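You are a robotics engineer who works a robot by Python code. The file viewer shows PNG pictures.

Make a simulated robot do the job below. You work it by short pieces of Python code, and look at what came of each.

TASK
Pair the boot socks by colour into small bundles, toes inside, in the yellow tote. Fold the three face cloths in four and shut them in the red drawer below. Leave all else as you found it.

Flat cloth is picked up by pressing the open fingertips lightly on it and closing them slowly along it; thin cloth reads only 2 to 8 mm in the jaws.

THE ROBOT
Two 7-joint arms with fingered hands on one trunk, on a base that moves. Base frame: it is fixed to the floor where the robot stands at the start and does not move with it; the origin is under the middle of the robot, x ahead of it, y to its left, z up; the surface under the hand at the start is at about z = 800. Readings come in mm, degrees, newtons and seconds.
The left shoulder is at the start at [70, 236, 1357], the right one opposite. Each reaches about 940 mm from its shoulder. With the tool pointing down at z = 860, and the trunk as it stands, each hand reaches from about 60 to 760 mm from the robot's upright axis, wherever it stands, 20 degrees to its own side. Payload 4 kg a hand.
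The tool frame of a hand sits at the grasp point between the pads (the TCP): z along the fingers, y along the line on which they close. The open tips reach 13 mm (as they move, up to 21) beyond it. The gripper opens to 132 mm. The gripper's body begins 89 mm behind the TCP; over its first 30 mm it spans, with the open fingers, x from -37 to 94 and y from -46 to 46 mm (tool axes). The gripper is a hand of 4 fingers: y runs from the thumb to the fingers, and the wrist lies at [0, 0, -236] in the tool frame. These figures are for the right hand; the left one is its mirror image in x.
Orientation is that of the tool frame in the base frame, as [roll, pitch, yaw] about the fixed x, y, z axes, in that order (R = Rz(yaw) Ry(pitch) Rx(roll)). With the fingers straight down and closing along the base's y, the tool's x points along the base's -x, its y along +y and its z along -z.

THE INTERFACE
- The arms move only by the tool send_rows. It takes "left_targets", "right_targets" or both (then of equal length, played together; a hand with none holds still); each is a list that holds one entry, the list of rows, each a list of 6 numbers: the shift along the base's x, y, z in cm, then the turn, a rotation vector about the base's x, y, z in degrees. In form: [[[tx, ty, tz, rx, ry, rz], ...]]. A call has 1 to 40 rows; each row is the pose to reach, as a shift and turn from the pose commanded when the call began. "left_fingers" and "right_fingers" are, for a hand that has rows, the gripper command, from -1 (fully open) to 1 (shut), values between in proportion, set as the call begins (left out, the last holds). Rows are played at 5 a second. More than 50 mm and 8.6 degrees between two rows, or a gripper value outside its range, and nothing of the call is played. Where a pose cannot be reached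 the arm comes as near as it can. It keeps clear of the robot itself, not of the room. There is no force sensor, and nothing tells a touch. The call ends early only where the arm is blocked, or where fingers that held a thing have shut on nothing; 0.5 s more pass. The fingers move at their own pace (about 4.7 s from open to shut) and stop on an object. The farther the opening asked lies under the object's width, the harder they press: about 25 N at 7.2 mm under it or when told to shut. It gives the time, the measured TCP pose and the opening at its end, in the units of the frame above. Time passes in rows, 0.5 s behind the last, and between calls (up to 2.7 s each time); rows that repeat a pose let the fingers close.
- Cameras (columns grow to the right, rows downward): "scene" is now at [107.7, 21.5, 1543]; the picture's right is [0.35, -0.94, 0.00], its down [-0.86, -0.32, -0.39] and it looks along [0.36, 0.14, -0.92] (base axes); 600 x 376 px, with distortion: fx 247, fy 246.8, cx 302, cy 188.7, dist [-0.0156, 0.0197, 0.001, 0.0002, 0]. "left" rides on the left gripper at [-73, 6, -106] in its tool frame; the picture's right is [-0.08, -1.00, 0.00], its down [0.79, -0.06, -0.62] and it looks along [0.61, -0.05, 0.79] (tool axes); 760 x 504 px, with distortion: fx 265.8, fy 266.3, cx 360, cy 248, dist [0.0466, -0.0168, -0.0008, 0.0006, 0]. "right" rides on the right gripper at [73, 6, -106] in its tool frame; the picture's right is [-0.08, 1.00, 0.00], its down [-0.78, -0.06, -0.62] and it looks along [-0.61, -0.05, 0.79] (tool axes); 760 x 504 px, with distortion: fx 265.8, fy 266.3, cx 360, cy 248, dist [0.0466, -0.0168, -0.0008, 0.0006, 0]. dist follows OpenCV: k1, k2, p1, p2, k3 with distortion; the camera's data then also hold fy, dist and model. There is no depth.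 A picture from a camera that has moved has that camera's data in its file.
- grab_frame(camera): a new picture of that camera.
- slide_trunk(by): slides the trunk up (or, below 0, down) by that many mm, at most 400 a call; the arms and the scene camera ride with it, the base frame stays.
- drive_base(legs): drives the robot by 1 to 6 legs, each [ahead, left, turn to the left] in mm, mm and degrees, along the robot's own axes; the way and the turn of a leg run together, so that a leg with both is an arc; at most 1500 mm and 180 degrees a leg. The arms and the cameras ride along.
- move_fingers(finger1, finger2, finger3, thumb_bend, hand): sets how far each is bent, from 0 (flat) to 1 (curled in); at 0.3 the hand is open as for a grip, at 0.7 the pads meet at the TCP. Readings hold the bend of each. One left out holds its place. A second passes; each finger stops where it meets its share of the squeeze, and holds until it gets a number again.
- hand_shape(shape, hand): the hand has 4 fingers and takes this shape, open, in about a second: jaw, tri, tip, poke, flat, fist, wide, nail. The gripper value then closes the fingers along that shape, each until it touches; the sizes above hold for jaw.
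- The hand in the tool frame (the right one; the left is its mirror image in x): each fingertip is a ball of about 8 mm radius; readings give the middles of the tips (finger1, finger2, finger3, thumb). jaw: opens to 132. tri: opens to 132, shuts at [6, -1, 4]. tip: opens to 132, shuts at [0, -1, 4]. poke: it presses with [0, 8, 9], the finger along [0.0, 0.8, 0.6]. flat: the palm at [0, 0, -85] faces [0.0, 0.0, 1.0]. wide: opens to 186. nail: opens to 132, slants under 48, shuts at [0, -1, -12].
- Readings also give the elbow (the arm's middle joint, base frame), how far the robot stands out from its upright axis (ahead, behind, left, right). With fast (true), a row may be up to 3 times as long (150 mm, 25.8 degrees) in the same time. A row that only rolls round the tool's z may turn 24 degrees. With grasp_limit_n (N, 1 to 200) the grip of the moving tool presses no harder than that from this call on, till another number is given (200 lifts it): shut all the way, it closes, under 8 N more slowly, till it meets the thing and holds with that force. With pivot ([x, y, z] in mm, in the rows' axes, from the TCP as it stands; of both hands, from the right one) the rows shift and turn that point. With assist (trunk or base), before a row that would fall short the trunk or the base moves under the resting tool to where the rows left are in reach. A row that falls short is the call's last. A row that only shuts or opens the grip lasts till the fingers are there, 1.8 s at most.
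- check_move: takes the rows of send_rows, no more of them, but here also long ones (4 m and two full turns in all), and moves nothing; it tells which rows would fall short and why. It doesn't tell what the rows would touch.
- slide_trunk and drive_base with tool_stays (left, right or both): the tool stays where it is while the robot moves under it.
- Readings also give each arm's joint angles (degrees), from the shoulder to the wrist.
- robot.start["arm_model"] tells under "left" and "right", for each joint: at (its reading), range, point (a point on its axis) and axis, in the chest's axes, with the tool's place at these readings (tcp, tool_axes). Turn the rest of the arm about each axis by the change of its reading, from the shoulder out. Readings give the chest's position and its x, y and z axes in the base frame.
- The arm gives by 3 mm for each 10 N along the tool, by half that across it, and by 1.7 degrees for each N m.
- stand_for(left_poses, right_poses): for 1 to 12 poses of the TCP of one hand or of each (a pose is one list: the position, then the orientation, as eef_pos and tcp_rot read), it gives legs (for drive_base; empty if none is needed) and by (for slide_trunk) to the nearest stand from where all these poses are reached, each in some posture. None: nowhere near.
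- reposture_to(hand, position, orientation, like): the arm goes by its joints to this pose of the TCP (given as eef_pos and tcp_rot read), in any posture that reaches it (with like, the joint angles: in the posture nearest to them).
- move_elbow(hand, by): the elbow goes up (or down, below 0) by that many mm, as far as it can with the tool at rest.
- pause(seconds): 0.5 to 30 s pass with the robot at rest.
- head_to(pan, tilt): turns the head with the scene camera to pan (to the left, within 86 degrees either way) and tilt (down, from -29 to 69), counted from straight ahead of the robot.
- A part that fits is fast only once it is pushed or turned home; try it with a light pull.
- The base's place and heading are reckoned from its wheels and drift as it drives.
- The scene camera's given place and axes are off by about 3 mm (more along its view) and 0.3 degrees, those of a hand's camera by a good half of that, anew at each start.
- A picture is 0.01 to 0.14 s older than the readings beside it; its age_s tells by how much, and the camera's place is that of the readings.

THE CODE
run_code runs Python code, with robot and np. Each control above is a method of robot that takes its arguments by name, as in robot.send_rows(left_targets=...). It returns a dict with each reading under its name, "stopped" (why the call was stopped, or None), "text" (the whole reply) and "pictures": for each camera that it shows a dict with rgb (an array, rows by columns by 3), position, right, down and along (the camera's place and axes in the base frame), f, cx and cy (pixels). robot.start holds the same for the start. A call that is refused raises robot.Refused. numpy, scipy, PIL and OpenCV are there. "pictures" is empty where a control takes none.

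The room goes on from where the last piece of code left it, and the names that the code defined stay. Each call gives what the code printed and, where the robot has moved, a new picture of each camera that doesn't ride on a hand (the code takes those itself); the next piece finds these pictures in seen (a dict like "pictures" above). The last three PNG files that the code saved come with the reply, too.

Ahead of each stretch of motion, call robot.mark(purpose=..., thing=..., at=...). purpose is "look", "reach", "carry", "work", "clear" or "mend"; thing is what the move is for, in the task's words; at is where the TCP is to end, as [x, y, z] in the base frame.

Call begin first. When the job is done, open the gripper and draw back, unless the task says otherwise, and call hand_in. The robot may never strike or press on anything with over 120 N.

Request:
begin()

```text
The code runs in /workdir/runs/start0.
clock: 0.0
left_eef_pos: [347.5, 341.2, 817.7]
left_tcp_rot: [179.8, -0.3, 179.9]
left_width: 131.9
left_shape: jaw
left_bend: [0.3, 0.3, 0.3, 0.3]
left_fingertips: [[-22.9, 73.3, 5.2], [0.6, 74.1, 4.9], [22.8, 73.5, 4.9], [-0.2, -75.8, 4.4]]
left_joint angles: [-15.2, -3.3, 17.4, 117.1, 5.5, -101.8, 66.8]
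left_elbow: [8.0, 224.9, 1014.0]
right_eef_pos: [483.1, -27.8, 908.6]
right_tcp_rot: [179.7, -0.1, 179.9]
right_width: 131.9
right_shape: jaw
right_bend: [0.3, 0.3, 0.3, 0.3]
right_fingertips: [[22.7, 73.8, 5.2], [-0.4, 74.6, 5.4], [-23.3, 74.2, 5.6], [-0.1, -74.3, 4.1]]
right_joint angles: [13.1, -7.0, -25.4, 99.2, -0.6, -113.8, -63.1]
right_elbow: [176.0, -180.0, 1029.1]
trunk travel left (down, up): [-836.0, 104.0]
robot x, y, heading: [-0.2, 1.1, 0.0]
stands out: [540.0, 290.0, 420.0, 300.0]
chest position: [2.7, 0.9, 1356.5]
chest axes: [[1.0, 0.0, -0.002], [0.0, 1.0, -0.0008], [0.002, 0.0008, 1.0]]
head pan, tilt: [20.4, 67.0]
at 0 s; pictures: scene
```

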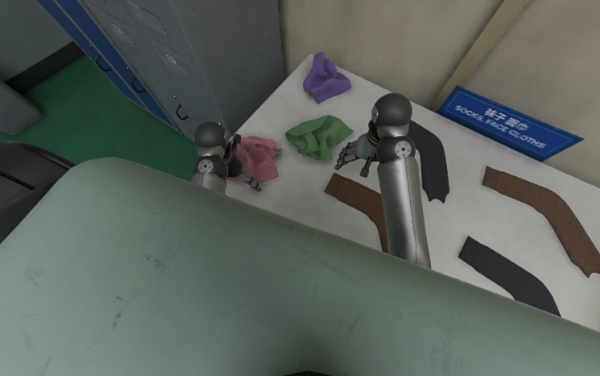

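```python
import numpy as np, cv2
from PIL import Image
print(robot.start.keys())
print(robot.start['text'])
print(robot.start['arm_model'])
def save(p,name,s=1):
    im=Image.fromarray(np.asarray(p['rgb']).astype(np.uint8))
    if s!=1: im=im.resize((int(im.width*s),int(im.height*s)),Image.LANCZOS)
    im.save(name)
for c in ['scene','left','right']:
    r=robot.grab_frame(camera=c)
    p=r['pictures'][c]
    print(c,{k:v for k,v in p.items() if k!='rgb'})
    save(p,c+'.png',2.5 if c=='scene' else 1.6)
```

```text
dict_keys(['stopped', 'text', 'clock', 'left_eef_pos', 'left_tcp_rot', 'left_width', 'left_shape', 'left_bend', 'left_fingertips', 'left_joint angles', 'left_elbow', 'right_eef_pos', 'right_tcp_rot', 'right_width', 'right_shape', 'right_bend', 'right_fingertips', 'right_joint angles', 'right_elbow', 'trunk travel left (down, up)', 'robot x, y, heading', 'stands out', 'chest position', 'chest axes', 'head pan, tilt', 'pictures', 'arm_model'])
clock: 0.0
left_eef_pos: [347.5, 341.2, 817.7]
left_tcp_rot: [179.8, -0.3, 179.9]
left_width: 131.9
left_shape: jaw
left_bend: [0.3, 0.3, 0.3, 0.3]
left_fingertips: [[-22.9, 73.3, 5.2], [0.6, 74.1, 4.9], [22.8, 73.5, 4.9], [-0.2, -75.8, 4.4]]
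left_joint angles: [-15.2, -3.3, 17.4, 117.1, 5.5, -101.8, 66.8]
left_elbow: [8.0, 224.9, 1014.0]
right_eef_pos: [483.1, -27.8, 908.6]
right_tcp_rot: [179.7, -0.1, 179.9]
right_width: 131.9
right_shape: jaw
right_bend: [0.3, 0.3, 0.3, 0.3]
right_fingertips: [[22.7, 73.8, 5.2], [-0.4, 74.6, 5.4], [-23.3, 74.2, 5.6], [-0.1, -74.3, 4.1]]
right_joint angles: [13.1, -7.0, -25.4, 99.2, -0.6, -113.8, -63.1]
right_elbow: [176.0, -180.0, 1029.1]
trunk travel left (down, up): [-836.0, 104.0]
robot x, y, heading: [-0.2, 1.1, 0.0]
stands out: [540.0, 290.0, 420.0, 300.0]
chest position: [2.7, 0.9, 1356.5]
chest axes: [[1.0, 0.0, -0.002], [0.0, 1.0, -0.0008], [0.002, 0.0008, 1.0]]
head pan, tilt: [20.4, 67.0]
{'left': {'at': [-15.19, -3.32, 17.42, 117.11, 5.52, -101.76, 66.81], 'range': [[-66.0, 170.0], [-23.0, 147.0], [-147.0, 147.0], [2.0, 144.0], [-84.0, 84.0], [-115.0, 115.0], [-172.0, 172.0]], 'point': [[67.3, 161.2, 0.5], [67.3, 234.5, 0.6], [40.2, 228.5, -99.9], [5.9, 224.0, -342.6], [273.5, 308.6, -316.2], [344.2, 338.6, -300.1], [344.1, 338.9, -355.1]], 'axis': [[0.0, -1.0, -0.0008], [0.9656, 0.0002, -0.2601], [0.2596, 0.0572, 0.964], [0.3035, -0.9525, -0.0252], [-0.1866, -0.0854, 0.9787], [0.3919, -0.92, -0.0055], [0.0009, -0.0056, 1.0]], 'slides': [False, False, False, False, False, False, False], 'tcp': [344.0, 339.9, -536.5], 'tool_axes': [[-1.0, 0.002, 0.001], [0.002, 1.0, 0.0056], [-0.0009, 0.0056, -1.0]]}, 'right': {'at': [13.13, -6.95, -25.36, 99.19, -0.56, -113.82, -63.13], 'range': [[-66.0, 170.0], [-23.0, 147.0], [-147.0, 147.0], [2.0, 144.0], [-84.0, 84.0], [-115.0, 115.0], [-172.0, 172.0]], 'point': [[67.3, -163.3, 0.3], [67.3, -236.5, 0.2], [91.0, -223.9, -100.5], [173.5, -180.9, -327.3], [414.7, -62.9, -241.4], [478.7, -30.8, -209.3], [478.9, -30.5, -264.3]],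 'axis': [[0.0, -1.0, -0.0008], [-0.9734, 0.0002, -0.2291], [0.2274, 0.1217, -0.9662], [0.442, -0.897, -0.009], [0.363, 0.188, -0.9126], [0.45, -0.893, -0.005], [0.0025, 0.0068, -1.0]], 'slides': [False, False, False, False, False, False, False], 'tcp': [479.3, -29.2, -445.7], 'tool_axes': [[-1.0, 0.0022, -0.0025], [0.0022, 1.0, 0.0069], [0.0025, 0.0068, -1.0]]}}
scene {'position': array([ 107.7,   21.5, 1543. ]), 'right': array([ 0.3489, -0.9372,  0.    ]), 'down': array([-0.8633, -0.3214, -0.3891]), 'along': array([ 0.3646,  0.1357, -0.9212]), 'f': 247.0, 'cx': 302.0, 'cy': 188.7, 'fy': 246.8, 'dist': array([-0.0156,  0.0197,  0.001 ,  0.0002,  0.    ]), 'model': 'radial', 'age_s': 0.097}
left {'position': array([421.5, 345.5, 924. ]), 'right': array([ 0.0753, -0.9971, -0.0059]), 'down': array([-0.7822, -0.0627,  0.6198]), 'along': array([-0.6184, -0.042 , -0.7847]), 'f': 265.8, 'cx': 360.0, 'cy': 248.0, 'fy': 266.3, 'dist': array([ 0.0466, -0.0168, -0.0008,  0.0006,  0.    ]), 'model': 'radial', 'age_s': 0.102}
right {'position': array([ 409.8,  -23.7, 1015.4]), 'right': array([0.08  , 0.9968, 0.0068]), 'down': array([ 0.7854, -0.0672,  0.6154]), 'along': array([ 0.6139, -0.0439, -0.7882]), 'f': 265.8, 'cx': 360.0, 'cy': 248.0, 'fy': 266.3, 'dist': array([ 0.0466, -0.0168, -0.0008,  0.0006,  0.    ]), 'model': 'radial', 'age_s': 0.112}
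at 0 s; pictures: scene.png, left.png, right.png
```

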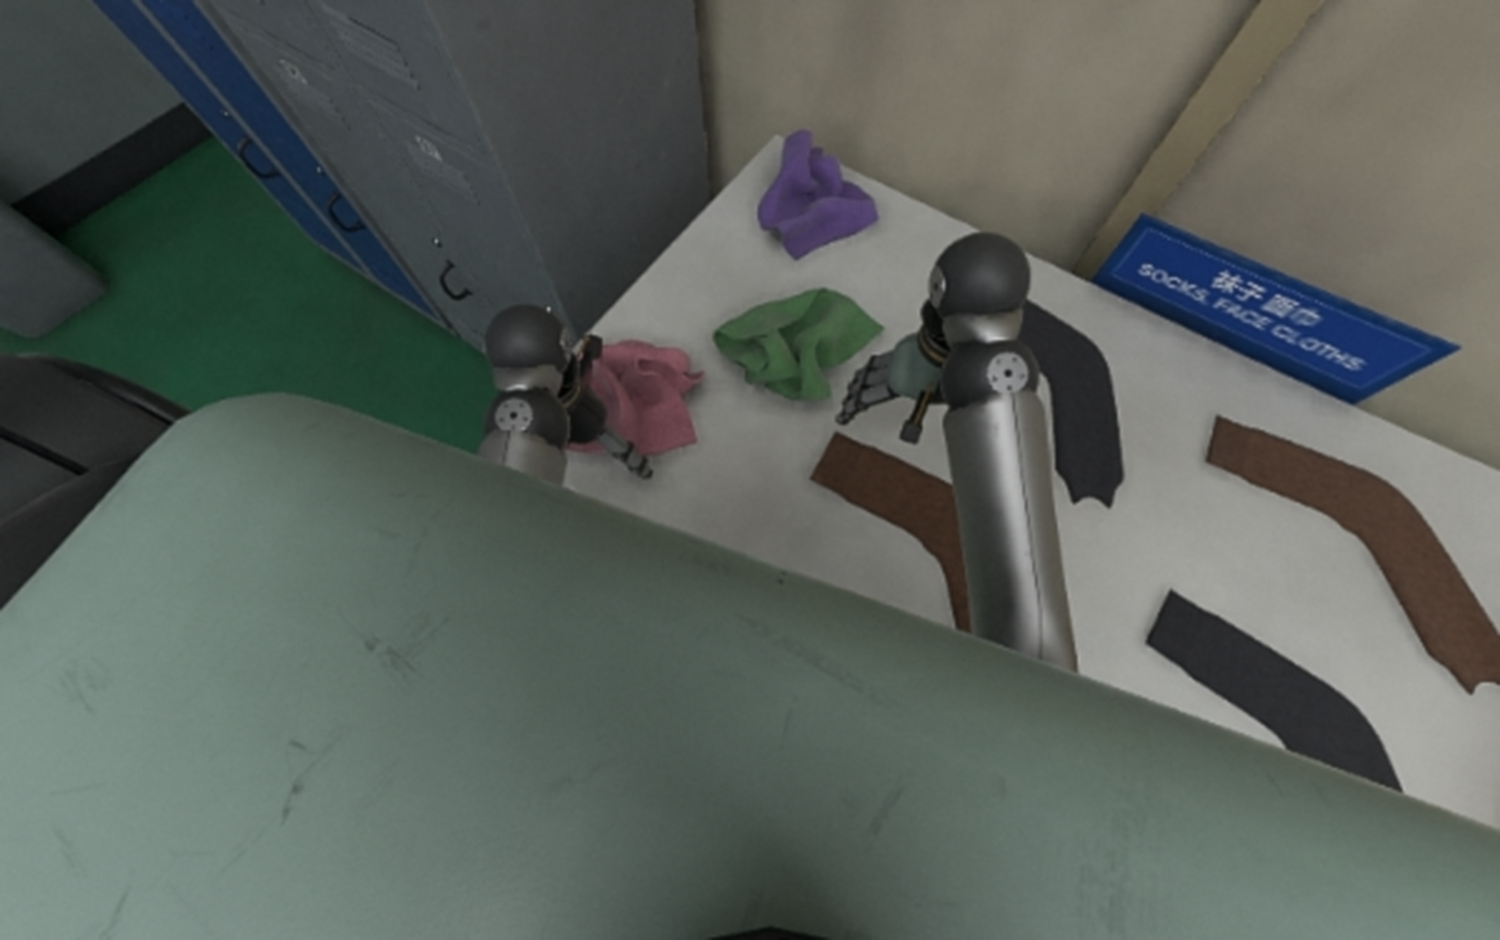

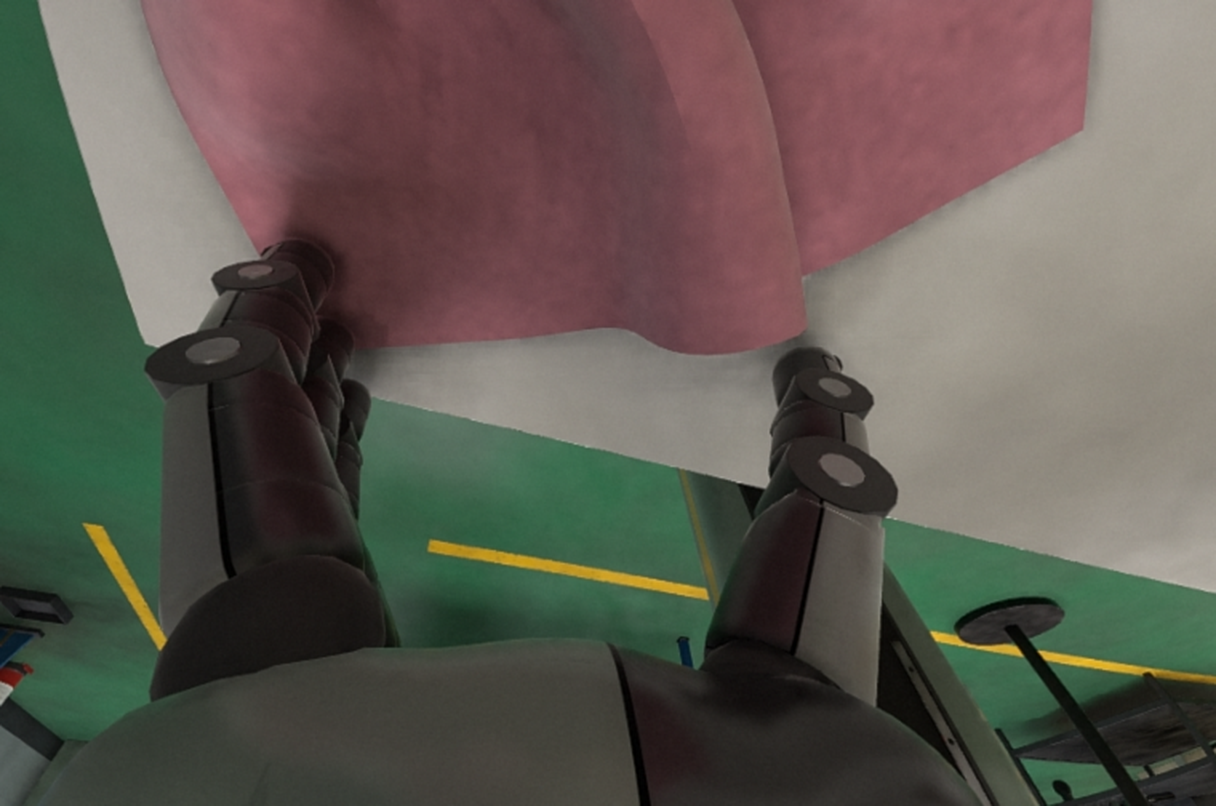

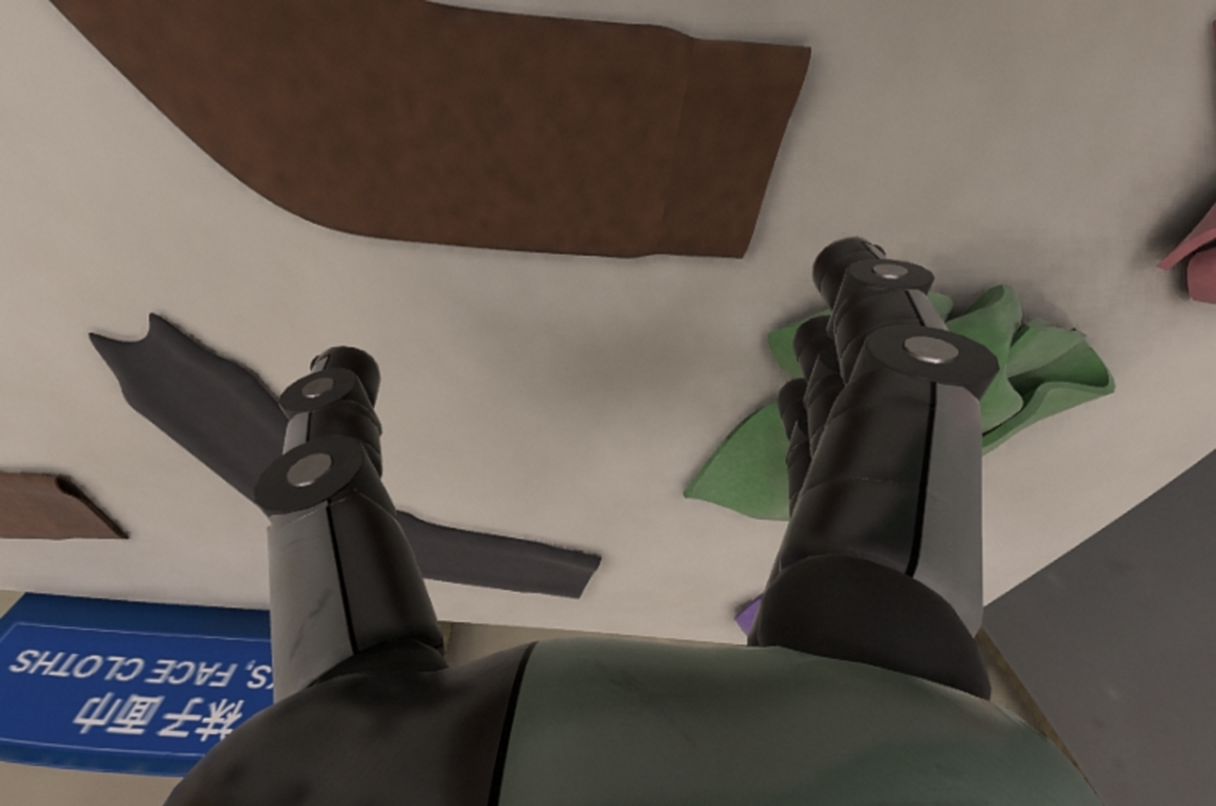

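```python
S0=robot.grab_frame(camera='scene')['pictures']['scene']
L0=robot.grab_frame(camera='left')['pictures']['left']
R0=robot.grab_frame(camera='right')['pictures']['right']
robot.mark(purpose="look",thing="yellow tote and red drawer",at=[483,-28,909])
r=robot.head_to(pan=-35,tilt=48)
print(r['text'])
S1=robot.grab_frame(camera='scene')['pictures']['scene']
save(S1,'scene.png',2.5)
```

```text
clock: 1.6
left_eef_pos: [347.4, 341.4, 817.8]
left_tcp_rot: [179.8, -0.3, 179.9]
left_width: 131.9
left_shape: jaw
left_bend: [0.3, 0.3, 0.3, 0.3]
left_fingertips: [[-22.9, 73.3, 5.2], [0.6, 74.1, 4.9], [22.8, 73.5, 4.9], [-0.2, -75.8, 4.4]]
left_joint angles: [-15.1, -3.3, 17.5, 117.1, 5.5, -101.9, 66.7]
left_elbow: [8.0, 224.9, 1014.0]
right_eef_pos: [483.1, -27.5, 908.9]
right_tcp_rot: [179.7, -0.1, 179.9]
right_width: 131.9
right_shape: jaw
right_bend: [0.3, 0.3, 0.3, 0.3]
right_fingertips: [[22.7, 73.8, 5.2], [-0.4, 74.6, 5.4], [-23.3, 74.2, 5.6], [-0.1, -74.3, 4.1]]
right_joint angles: [13.2, -7.0, -25.4, 99.1, -0.6, -113.9, -63.1]
right_elbow: [176.0, -180.0, 1029.1]
trunk travel left (down, up): [-836.0, 104.0]
robot x, y, heading: [-0.2, 1.1, 0.0]
stands out: [540.0, 290.0, 420.0, 300.0]
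chest position: [2.8, 0.9, 1356.5]
chest axes: [[1.0, 0.0, -0.002], [0.0, 1.0, -0.0007], [0.002, 0.0007, 1.0]]
head pan, tilt: [-35.0, 48.0]
at 2 s; pictures: scene, scene.png
```

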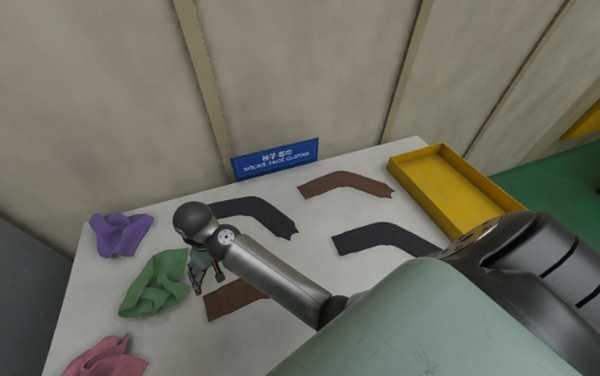

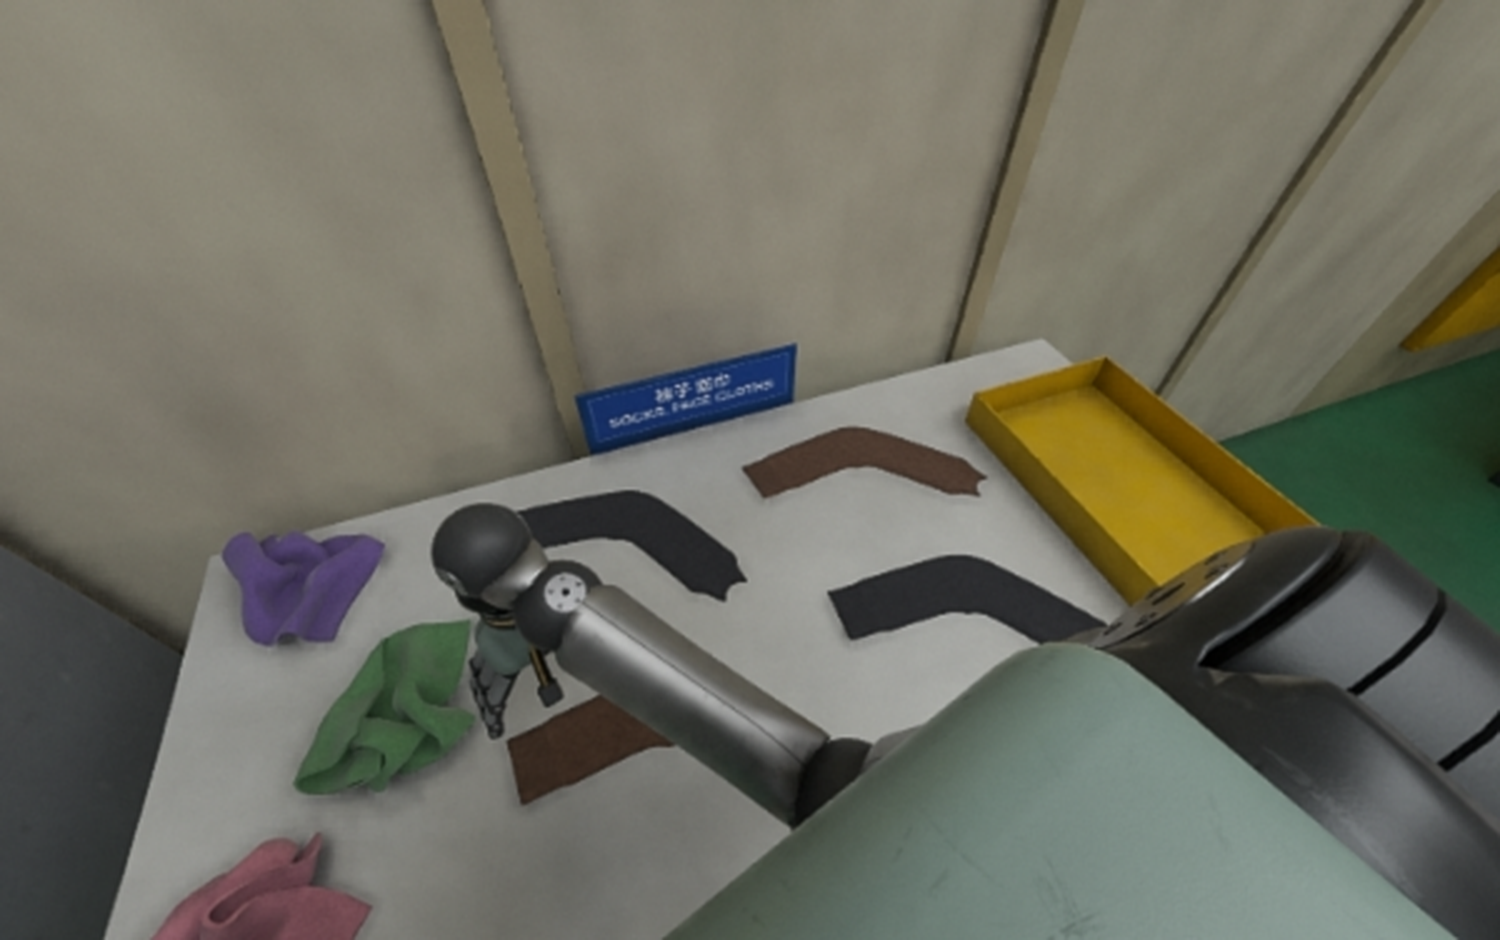

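```python
from scipy.spatial.transform import Rotation as Rot
def K(p): return np.array([[p['f'],0,p['cx']],[0,p.get('fy',p['f']),p['cy']],[0,0,1.]])
def Rc(p):
    M=np.array([p['right'],p['down'],p['along']],float)
    U,_,Vt=np.linalg.svd(M); return U@Vt
def proj(p,X):
    X=np.asarray(X,float); sh=X.shape[:-1]
    Y=(X.reshape(-1,3)-p['position'])@Rc(p).T
    z=Y[:,2]; zz=np.where(z>1e-3,z,1e-3)
    x=Y[:,0]/zz; y=Y[:,1]/zz
    k1,k2,p1,p2,k3=p['dist']; r2=x*x+y*y
    f=1+k1*r2+k2*r2**2+k3*r2**3
    xd=x*f+2*p1*x*y+p2*(r2+2*x*x); yd=y*f+p1*(r2+2*y*y)+2*p2*x*y
    u=p['f']*xd+p['cx']; v=p.get('fy',p['f'])*yd+p['cy']
    bad=(z<=1e-3)|(r2>3.6); u[bad]=-1e4; v[bad]=-1e4
    return np.stack([u,v],-1).reshape(sh+(2,))
def ray(p,u,v):
    pt=cv2.undistortPointsIter(np.array([[[u,v]]],float),K(p),np.array(p['dist'],float),None,None,(3,100,1e-9))[0,0]
    d=Rc(p).T@np.array([pt[0],pt[1],1.]); return d/np.linalg.norm(d)
def onz(p,u,v,z=800,s=1):
    u=(u+.5)/s-.5; v=(v+.5)/s-.5
    d=ray(p,u,v); t=(z-p['position'][2])/d[2]; return p['position']+t*d
def tri(obs):
    A=np.zeros((3,3));b=np.zeros(3);L=[]
    for o in obs:
        p,u,v=o[:3]; s=o[3] if len(o)>3 else 1
        d=ray(p,(u+.5)/s-.5,(v+.5)/s-.5); M=np.eye(3)-np.outer(d,d); A+=M; b+=M@p['position']; L.append((M,p['position']))
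    X=np.linalg.solve(A,b); return X.round(1),[round(float(np.linalg.norm(M@(X-c))),1) for M,c in L]
def ortho(p,xr=(200,950),yr=(-1100,550),z=800,s=1.0,grid=100,name=None,gain=1.0,pts=None):
    H=int((xr[1]-xr[0])*s);W=int((yr[1]-yr[0])*s)
    xs=xr[1]-(np.arange(H)+.5)/s; ys=yr[1]-(np.arange(W)+.5)/s
    X,Y=np.meshgrid(xs,ys,indexing='ij')
    uv=proj(p,np.stack([X,Y,np.full_like(X,z)],-1)).astype(np.float32)
    im=cv2.remap(np.asarray(p['rgb']).astype(np.uint8),uv[...,0],uv[...,1],cv2.INTER_CUBIC)
    if gain!=1: im=np.clip(im*gain,0,255).astype(np.uint8)
    if grid:
        ov=im.copy()
        for x in range(int(np.ceil(xr[0]/grid))*grid,int(xr[1])+1,grid):
            r_=int((xr[1]-x)*s); cv2.line(ov,(0,r_),(W,r_),(0,255,255),1)
        for y in range(int(np.ceil(yr[0]/grid))*grid,int(yr[1])+1,grid):
            c=int((yr[1]-y)*s); cv2.line(ov,(c,0),(c,H),(0,255,255),1)
        im=cv2.addWeighted(im,.75,ov,.25,0)
        for x in range(int(np.ceil(xr[0]/grid))*grid,int(xr[1])+1,grid):
            r_=int((xr[1]-x)*s); cv2.putText(im,str(x),(2,r_-2),0,.45,(255,255,0),1,cv2.LINE_AA)
        for y in range(int(np.ceil(yr[0]/grid))*grid,int(yr[1])+1,grid):
            c=int((yr[1]-y)*s); cv2.putText(im,str(y),(c+2,12),0,.45,(255,255,0),1,cv2.LINE_AA)
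    if pts is not None:
        for q in pts: cv2.circle(im,(int((yr[1]-q[1])*s),int((xr[1]-q[0])*s)),3,(255,0,0),-1)
    if name: Image.fromarray(im).save(name)
    return im
ortho(S0,name='a.png',s=.9);ortho(S1,name='b.png',s=.9);
print(tri([(S0,1217,416,2.5),(S1,743,467,2.5)]))
print(tri([(S0,1207,460,2.5),(S1,765,498,2.5)]))
print(tri([(S0,836,433,2.5),(S1,508,740,2.5),(R0,744,257,1.6)]))
print(tri([(S0,811,478,2.5),(S1,522,804,2.5),(R0,810,47,1.6)]))
print(tri([(S0,696,441,2.5),(S1,371,907,2.5),(L0,1084,129,1.6)]))
```

```text
(array([ 712.3, -437. ,  786.1]), [1.2, 1.2])
(array([ 625.3, -419.7,  802.5]), [0.0, 0.0])
(array([487.7,  49.8, 816.1]), [2.4, 1.5, 1.0])
(array([414.2,  60.9, 814.9]), [1.1, 0.6, 0.6])
(array([416.7, 222.3, 800.2]), [0.7, 1.2, 1.3])
at 2 s; pictures: a.png, b.png
```

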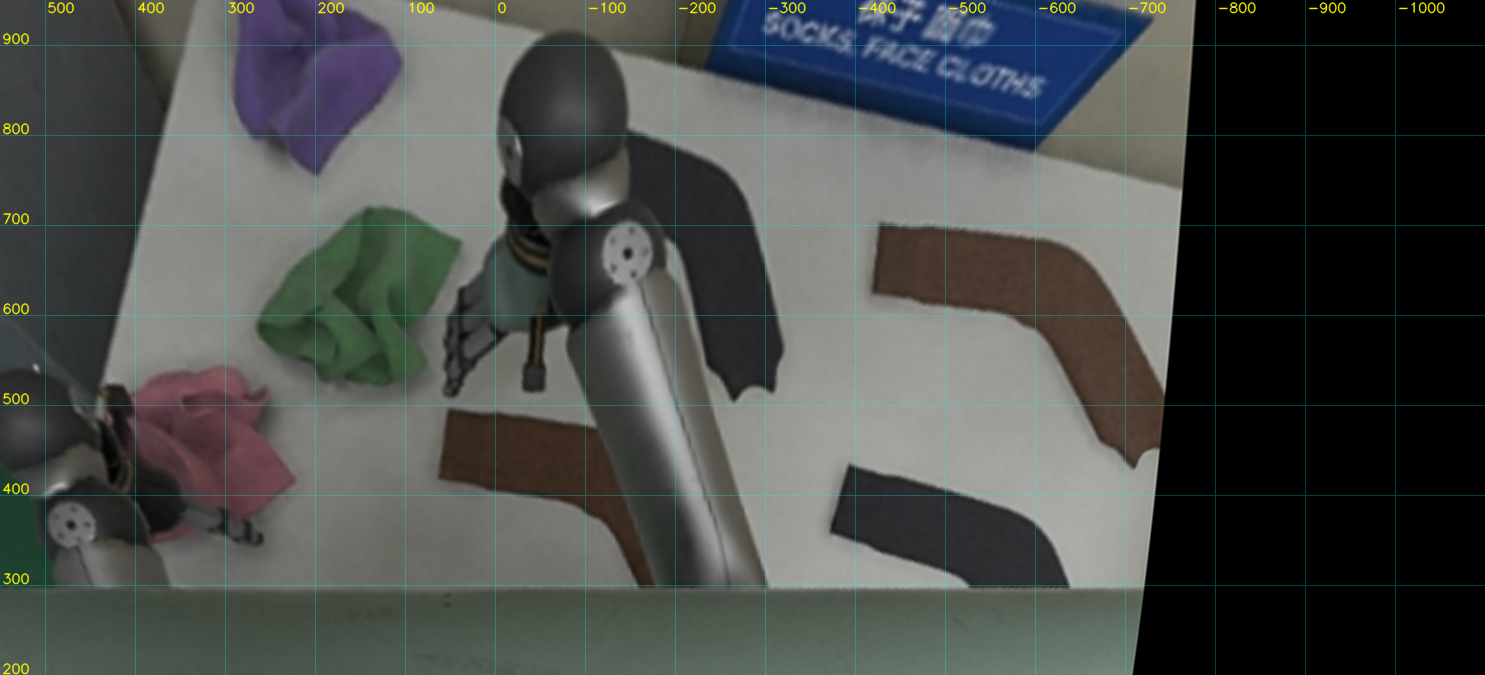

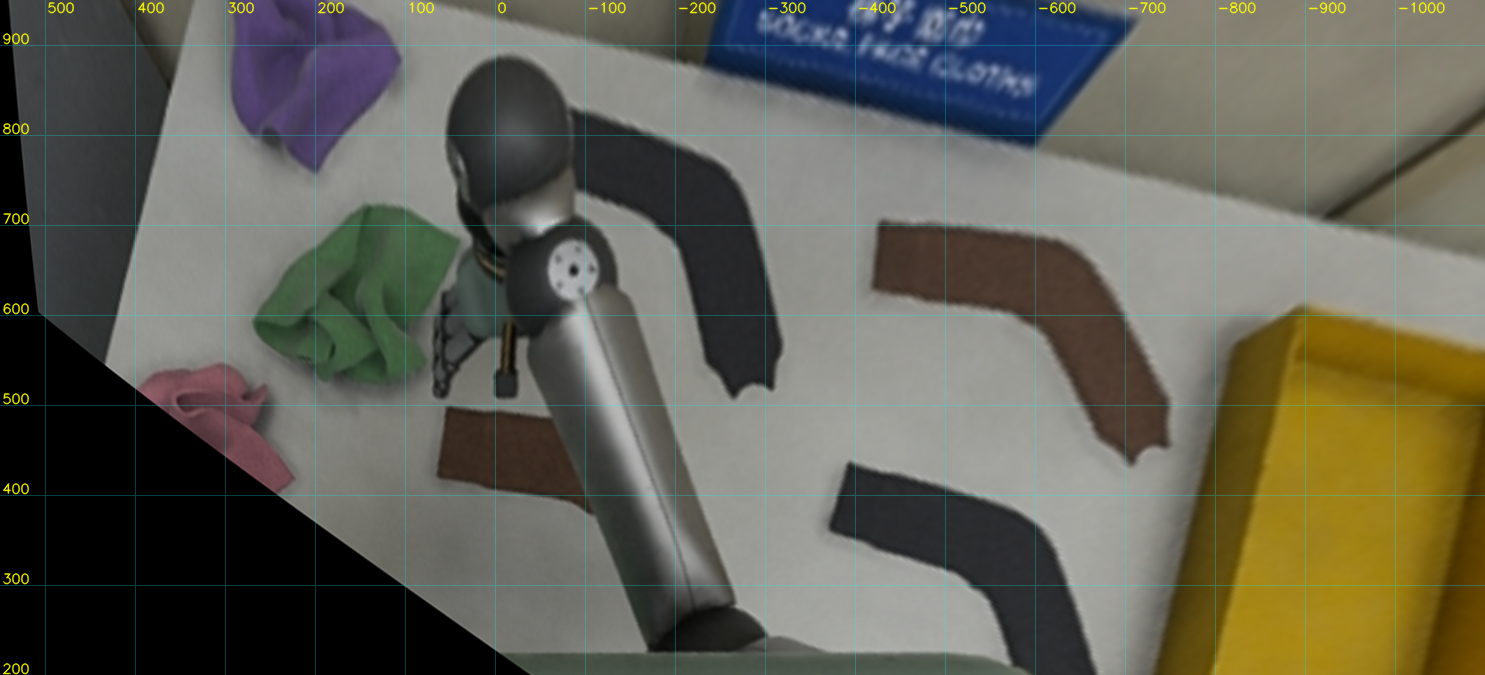

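```python
for uv in [(146,345),(375,398),(680,468),(890,518),(1210,590),(40,5),(90,180)]:
    print(uv,onz(L0,*uv,800,1.6).round(1))
for uv in [(778,135),(600,320),(1095,283),(1498,470)]:
    print('S0',uv,onz(S0,*uv,800,2.5).round(1))
for uv in [(210,557),(1042,339),(1073,362),(105,938),(590,455),(950,360)]:
    print('S1',uv,onz(S1,*uv,800,2.5).round(1))
print('tote')
for uv in [(974,394),(1106,357),(1157,586),(1315,525)]:
    print([onz(S1,*uv,z,2.5).round(0) for z in (850,870)])
print(onz(S1,966,422,800,2.5),onz(S1,1128,606,800,2.5))
ortho(S1,xr=(-200,1100),yr=(-1400,550),name='b.png',s=.75);
```

```text
(146, 345) [334.2 483.3 800. ]
(375, 398) [317.4 413.1 800. ]
(680, 468) [289.1 292.  800. ]
(890, 518) [264.3 188.9 800. ]
(1210, 590) [215.7 -21.2 800. ]
(40, 5) [421.  461.7 800. ]
(90, 180) [385.3 470.8 800. ]
S0 (778, 135) [1002.2  314.   800. ]
S0 (600, 320) [549.5 429.  800. ]
S0 (1095, 283) [ 871.3 -239.7  800. ]
S0 (1498, 470) [ 739.5 -762.5  800. ]
S1 (210, 557) [1007.   319.4  800. ]
S1 (1042, 339) [  646.  -1143.7   800. ]
S1 (1073, 362) [  561.4 -1130.9   800. ]
S1 (105, 938) [544.8 432.3 800. ]
S1 (590, 455) [ 876.4 -230.9  800. ]
S1 (950, 360) [ 706.3 -933.1  800. ]
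tote
[array([ 576., -838.,  850.]), array([ 563., -815.,  870.])]
[array([  506., -1124.,   850.]), array([  495., -1094.,   870.])]
[array([ 168., -739.,  850.]), array([ 167., -719.,  870.])]
[array([   96., -1021.,   850.]), array([  97., -994.,  870.])]
[ 563.94395278 -822.003945    800.        ] [ 176.31039974 -723.6687159   800.        ]
at 2 s; pictures: b.png
```

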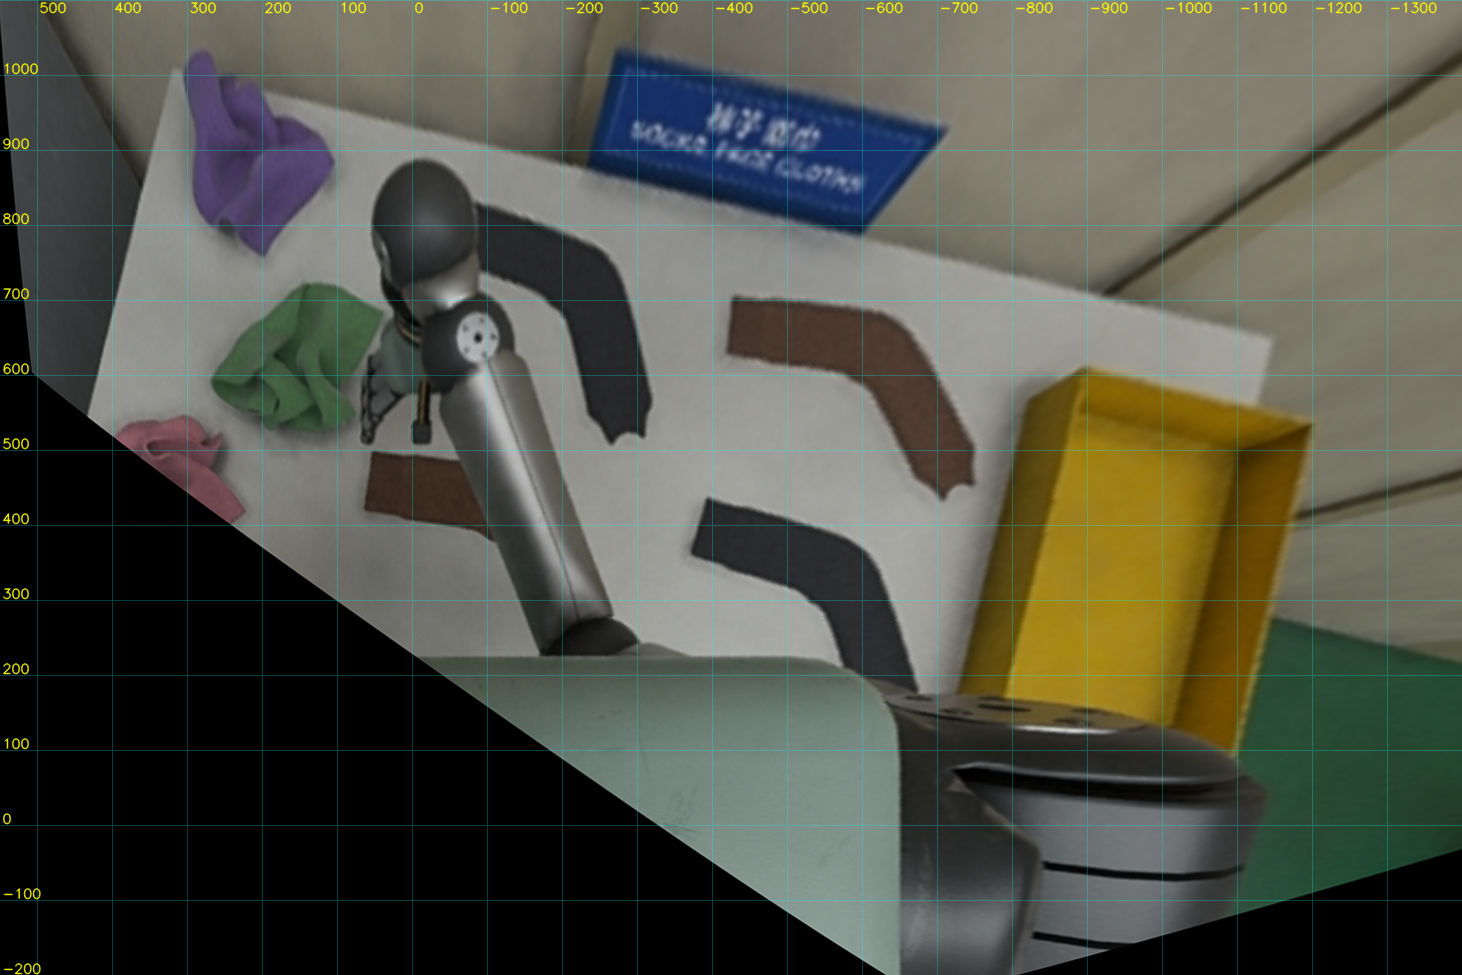

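```python
print(S0['position'],S1['position'])
print([m for m in dir(robot) if not m.startswith('_')])
r=robot.check_move(left_targets=[[[0,0,14,0,0,0]]],right_targets=[[[0,-20,5,0,0,0]]])
print(r)
```

```text
[ 107.7   21.5 1543. ] [ 117.8  -44.1 1565.9]
['Refused', 'start']
{'stopped': None, 'text': 'left hand would fall short: row 1 (row 1: joint 6 at its end (1 is at the shoulder); short by 60.0 mm and 0.0 degrees; another posture of the arm reaches the last pose; with assist the robot looks for a place from which the rows are in reach)\nright hand would fall short: row 1 (row 1: joint 6 at its end (1 is at the shoulder); short by 178.0 mm and 0.0 degrees; another posture of the arm reaches the last pose; with assist the robot looks for a place from which the rows are in reach)\nleft fingertips at the last pose, as now bent (base frame): [[370.0, 415.0, 954.0], [347.0, 415.0, 954.0], [324.0, 415.0, 954.0], [346.0, 265.0, 954.0]]\nright fingertips at the last pose, as now bent (base frame): [[459.0, -154.0, 955.0], [482.0, -154.0, 955.0], [505.0, -155.0, 955.0], [482.0, -304.0, 955.0]]', 'left hand would fall short': 'row 1 (row 1: joint 6 at its end (1 is at the shoulder); short by 60.0 mm and 0.0 degrees; another posture of the arm reaches the last pose; with assist the robot looks for a place from which the rows are in reach)', 'right hand would fall short': 'row 1 (row 1: joint 6 at its end (1 is at the shoulder); short by 178.0 mm and 0.0 degrees; another posture of the arm reaches the last pose; with assist the robot looks for a place from which the rows are in reach)', 'left fingertips at the last pose, as now bent (base frame)': [[370.0, 415.0, 954.0], [347.0, 415.0, 954.0], [324.0, 415.0, 954.0], [346.0, 265.0, 954.0]], 'right fingertips at the last pose, as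 now bent (base frame)': [[459.0, -154.0, 955.0], [482.0, -154.0, 955.0], [505.0, -155.0, 955.0], [482.0, -304.0, 955.0]], 'pictures': {}}
at 2 s; pictures: scene
```

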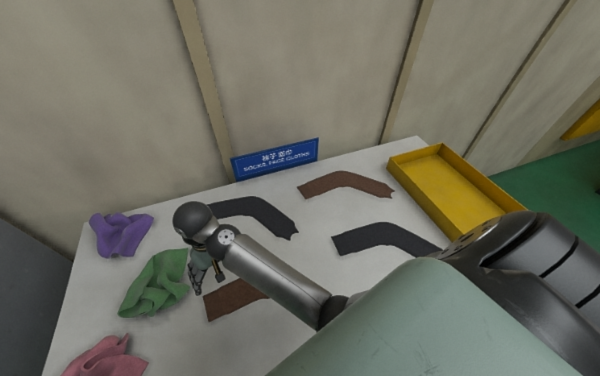

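```python
print(onz(L0,1010,620,0,1.6),onz(L0,430,545,0,1.6),onz(L0,705,593,0,1.6),onz(L0,683,650,0,1.6))
ortho(L0,xr=(-3000,500),yr=(-2500,2000),z=0,s=.3,grid=500,name='a.png',gain=1.4);
AM=robot.start['arm_model']
def fk(h,q,full=False):
    m=AM[h]; R=np.eye(3); t=np.zeros(3); pts=[]
    for i in range(7):
        a=np.array(m['axis'][i],float);a/=np.linalg.norm(a); p=np.array(m['point'][i],float)
        pts.append(R@p+t)
        Ri=Rot.from_rotvec(a*np.radians(q[i]-m['at'][i])).as_matrix()
        t=R@(p-Ri@p)+t; R=R@Ri
    P=R@np.array(m['tcp'])+t; Rt=R@np.array(m['tool_axes']).T
    return (P,Rt,pts) if full else (P,Rt)
print(fk('left',[0]*7,True)); print(fk('right',[0]*7,True))
```

```text
[-1406.26111224 -1709.37792548     0.        ] [-1060.69334518   794.16672231     0.        ] [-1320.40419878  -329.21958265     0.        ] [-1.88447675e+03 -3.62988725e+02  1.13686838e-13]
(array([  69.18527542,  235.09409574, -941.81090293]), array([[-9.08939614e-05,  1.00001574e+00,  1.96712078e-03],
       [ 1.00000222e+00,  9.50414930e-05,  6.49680091e-04],
       [ 7.38292445e-04,  1.96898603e-03, -1.00001394e+00]]), [array([ 67.3, 161.2,   0.5]), array([ 67.28916283, 234.50000116,   0.59855498]), array([  67.46819779,  234.54104173, -103.66374052]), array([  99.40135468,  234.72676326, -346.72807151]), array([  68.62915859,  234.95954492, -626.93673976]), array([  68.78555152,  234.99137581, -705.40759121]), array([  68.84414707,  235.03953679, -760.408448  ])])
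(array([  69.26150452, -235.81651973, -942.17655319]), array([[-4.16457695e-05,  1.00002438e+00,  1.82656857e-03],
       [ 1.00000529e+00,  2.30183587e-05,  7.32511707e-04],
       [ 7.17462071e-04,  1.92108327e-03, -1.00002431e+00]]), [array([  67.3, -163.3,    0.3]), array([ 6.72905864e+01, -2.36500001e+02,  2.01083359e-01]), array([  67.49487334, -236.50830396, -104.01454982]), array([  99.3751726 , -236.25746018, -347.07230755]), array([  68.56309032, -236.03653026, -627.30581157]), array([  68.74082674, -235.94912648, -705.77096798]), array([  68.86380523, -236.00304621, -760.77198587])])
at 2 s; pictures: a.png
```

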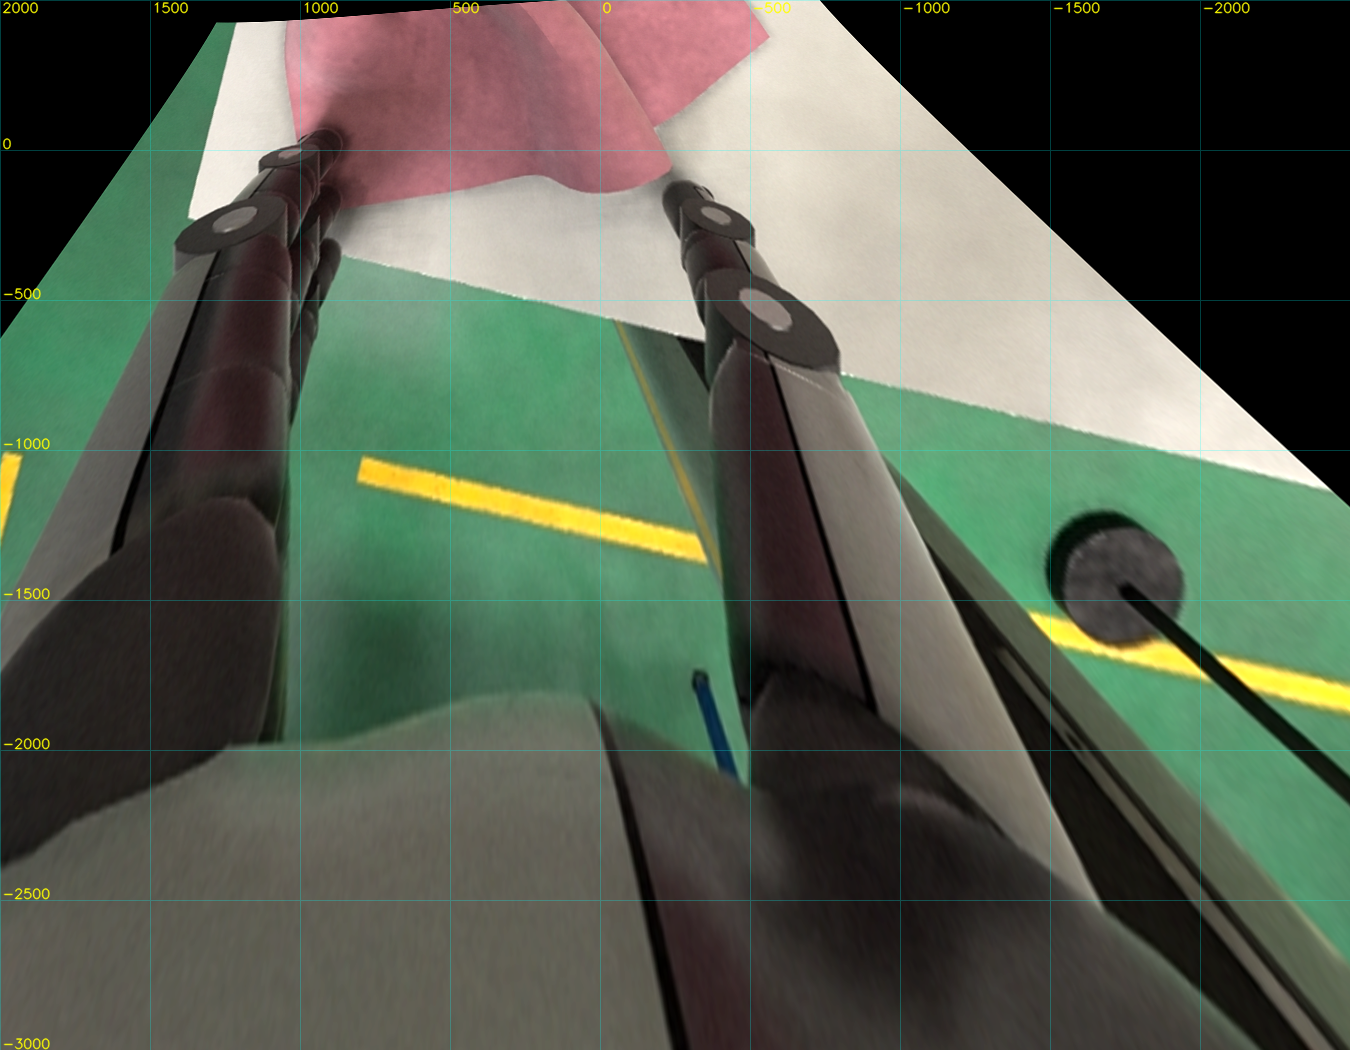

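```python
robot.mark(purpose="look",thing="red drawer below the table",at=[-130,-280,1009])
r=robot.slide_trunk(by=100)
print(r['stopped'],r['left_eef_pos'],r['right_eef_pos'])
r=robot.drive_base(legs=[[-620,-60,-13.7]])
print(r['stopped'])
r=robot.head_to(pan=-3,tilt=42)
print(r['text'])
S2=robot.grab_frame(camera='scene')['pictures']['scene']
R2=robot.grab_frame(camera='right')['pictures']['right']
save(S2,'scene.png',2.5);save(R2,'right.png',1.6)
```

```text
None [347.9, 341.4, 916.7] [483.7, -28.0, 1007.5]
None
clock: 9.5
left_eef_pos: [-197.2, 264.6, 918.1]
left_tcp_rot: [179.8, -0.3, 166.4]
left_width: 131.9
left_shape: jaw
left_bend: [0.3, 0.3, 0.3, 0.3]
left_fingertips: [[-22.9, 73.3, 5.2], [0.6, 74.1, 4.9], [22.8, 73.5, 4.9], [-0.2, -75.8, 4.4]]
left_joint angles: [-15.2, -3.3, 17.4, 117.2, 5.7, -102.0, 66.7]
left_elbow: [-554.1, 231.1, 1113.0]
right_eef_pos: [-151.3, -126.1, 1008.3]
right_tcp_rot: [179.7, -0.1, 166.4]
right_width: 131.9
right_shape: jaw
right_bend: [0.3, 0.3, 0.3, 0.3]
right_fingertips: [[22.7, 73.8, 5.2], [-0.4, 74.6, 5.4], [-23.3, 74.2, 5.6], [-0.1, -74.3, 4.1]]
right_joint angles: [14.2, -5.1, -28.4, 99.1, 6.3, -114.0, -67.0]
right_elbow: [-483.0, -212.9, 1129.2]
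trunk travel left (down, up): [-935.0, 5.0]
robot x, y, heading: [-613.2, 14.4, -13.4]
stands out: [540.0, 290.0, 420.0, 300.0]
chest position: [-611.5, 14.2, 1455.8]
chest axes: [[0.9723, -0.2338, -0.0021], [0.2338, 0.9723, -0.0007], [0.0022, 0.0002, 1.0]]
head pan, tilt: [-3.0, 41.9]
at 10 s; pictures: scene, scene.png, right.png
```

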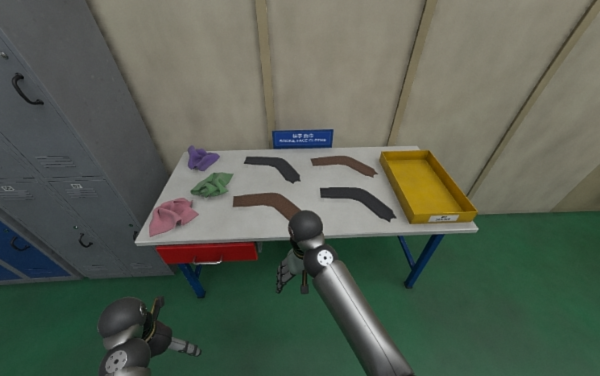

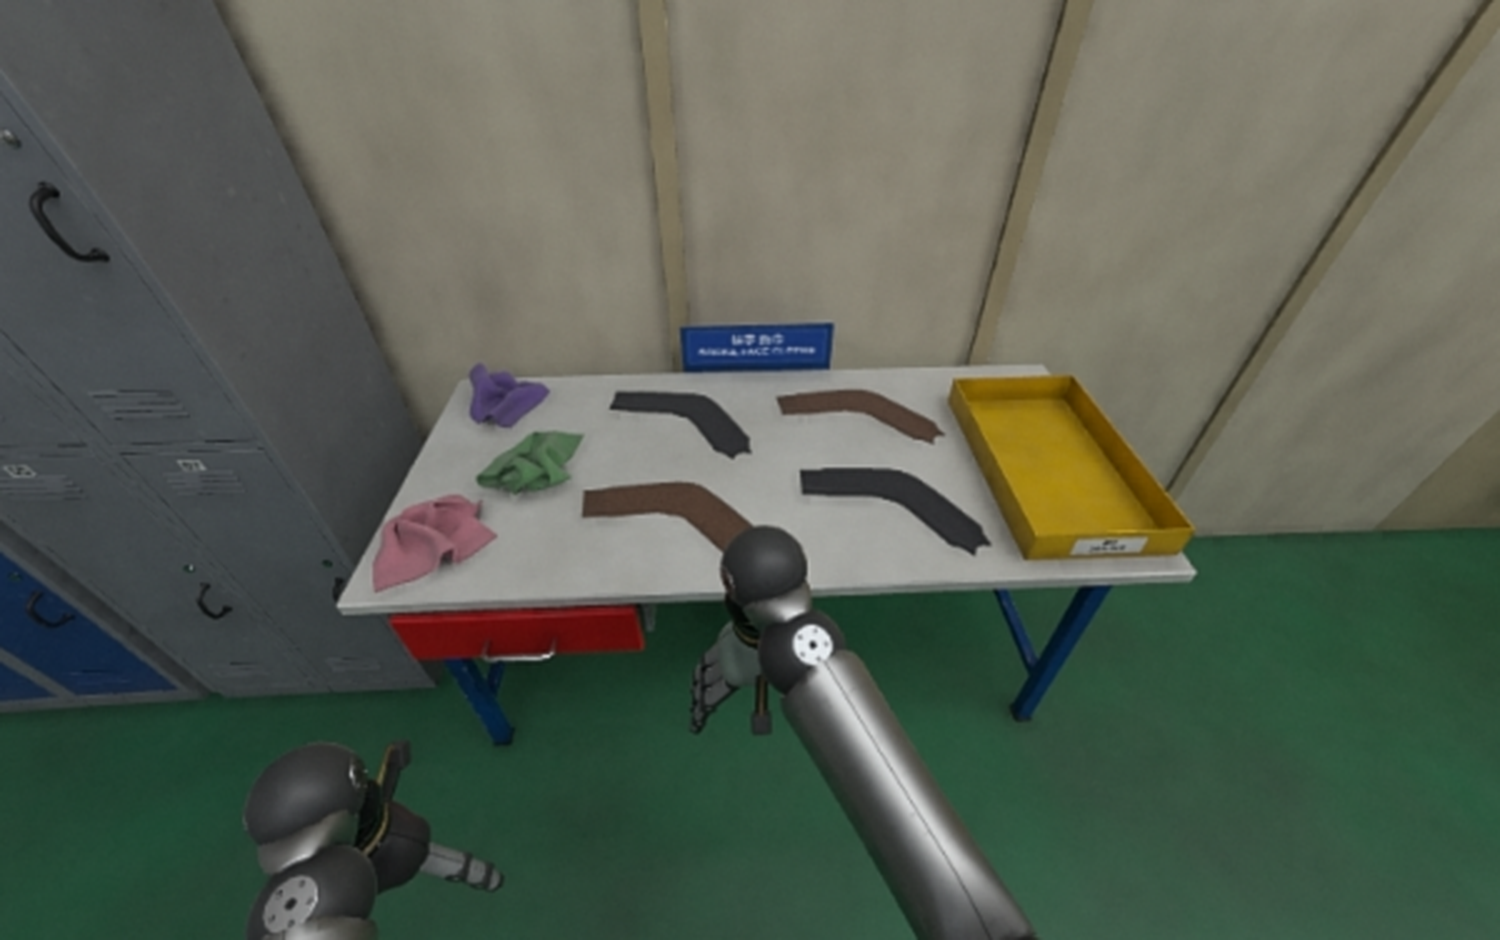

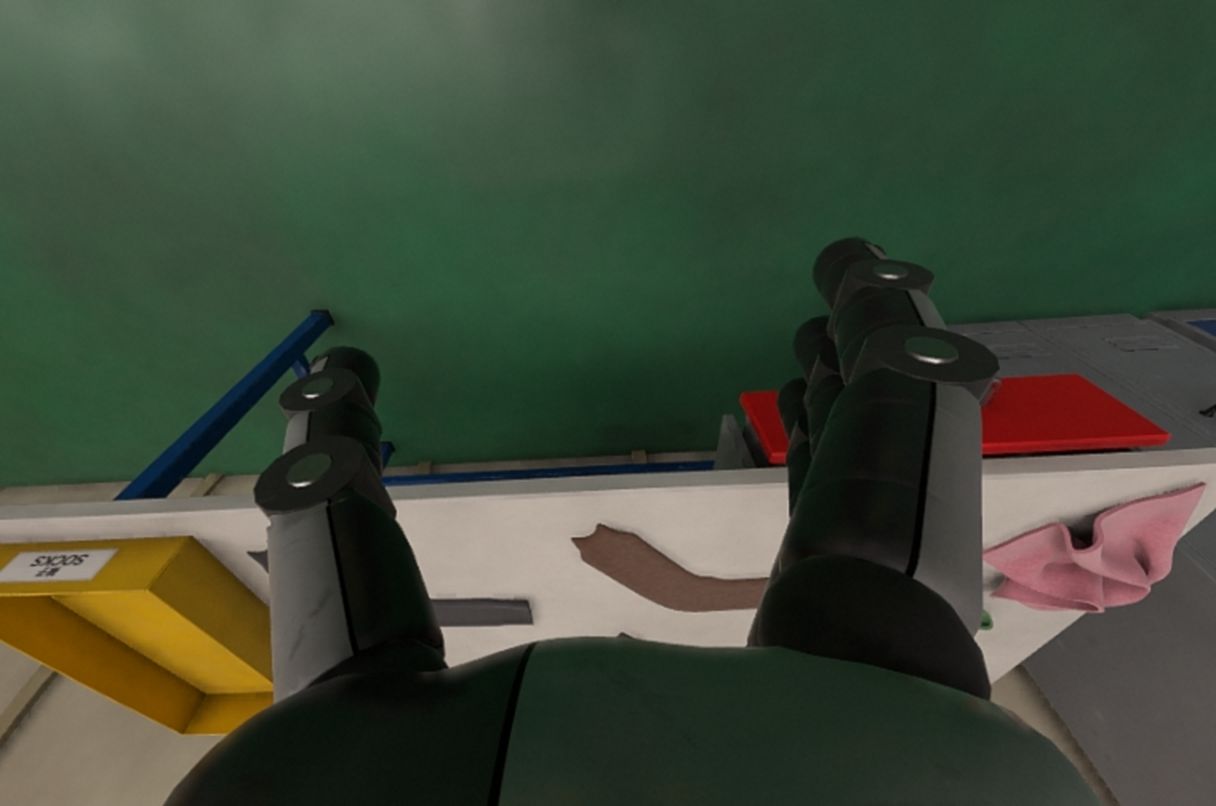

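```python
for uv in [(337,603),(1195,571),(1045,366),(464,379)]:
    print(onz(S2,*uv,800,2.5).round(1))
print('drawer')
print(tri([(S2,391,619,2.5),(R2,1168,435,1.6)]))
print(tri([(S2,418,660,2.5),(R2,1080,374,1.6)]))
print(tri([(S2,644,648,2.5),(R2,741,392,1.6)]))
print(tri([(S2,638,607,2.5),(R2,770,457,1.6)]))
print('pink corner',tri([(S2,374,590,2.5),(R2,1205,483,1.6)]))
print('dark cuff',tri([(S2,801,493,2.5),(R2,529,598,1.6)]),tri([(S2,801,493,2.5),(S1,849,640,2.5)]))
print('table BR',tri([(S2,1045,366,2.5),(S1,1042,339,2.5)]))
print('tote',tri([(S2,1031,532,2.5),(R2,148,590,1.6)]),tri([(S2,1026,560,2.5),(R2,192,536,1.6)]),tri([(S2,954,379,2.5),(R2,184,733,1.6)]))
print('legs',onz(S2,501,745,0,2.5),onz(S2,1021,722,0,2.5))
```

```text
[330.5 486.2 800. ]
[ -30.9 -980.9  800. ]
[  632.5 -1144.8   800. ]
[999.6 314.1 800. ]
drawer
(array([294. , 409. , 767.6]), [2.4, 2.4])
(array([271.6, 395.1, 670.3]), [0.7, 0.7])
(array([ 1.882e+02, -6.000e-01,  6.520e+02]), [3.2, 3.2])
(array([199.2,  -4. , 763.9]), [4.5, 4.5])
pink corner (array([334.5, 426.7, 806.7]), [1.3, 1.3])
dark cuff (array([ 379.2, -376.2,  780.6]), [0.3, 0.3]) (array([ 361.6, -369.1,  799.2]), [0.5, 0.5])
table BR (array([  660.2, -1172.9,   778.9]), [0.6, 0.6])
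tote (array([  83.1, -702.1,  861.9]), [6.6, 6.6]) (array([  85.6, -716.5,  783.7]), [1.8, 1.8]) (array([ 259.6, -663.6, 1006.7]), [80.8, 80.8])
legs [432.13244975 429.27679281   0.        ] [  86.21070286 -966.00307547    0.        ]
at 10 s; pictures: none, as the robot has not moved
```

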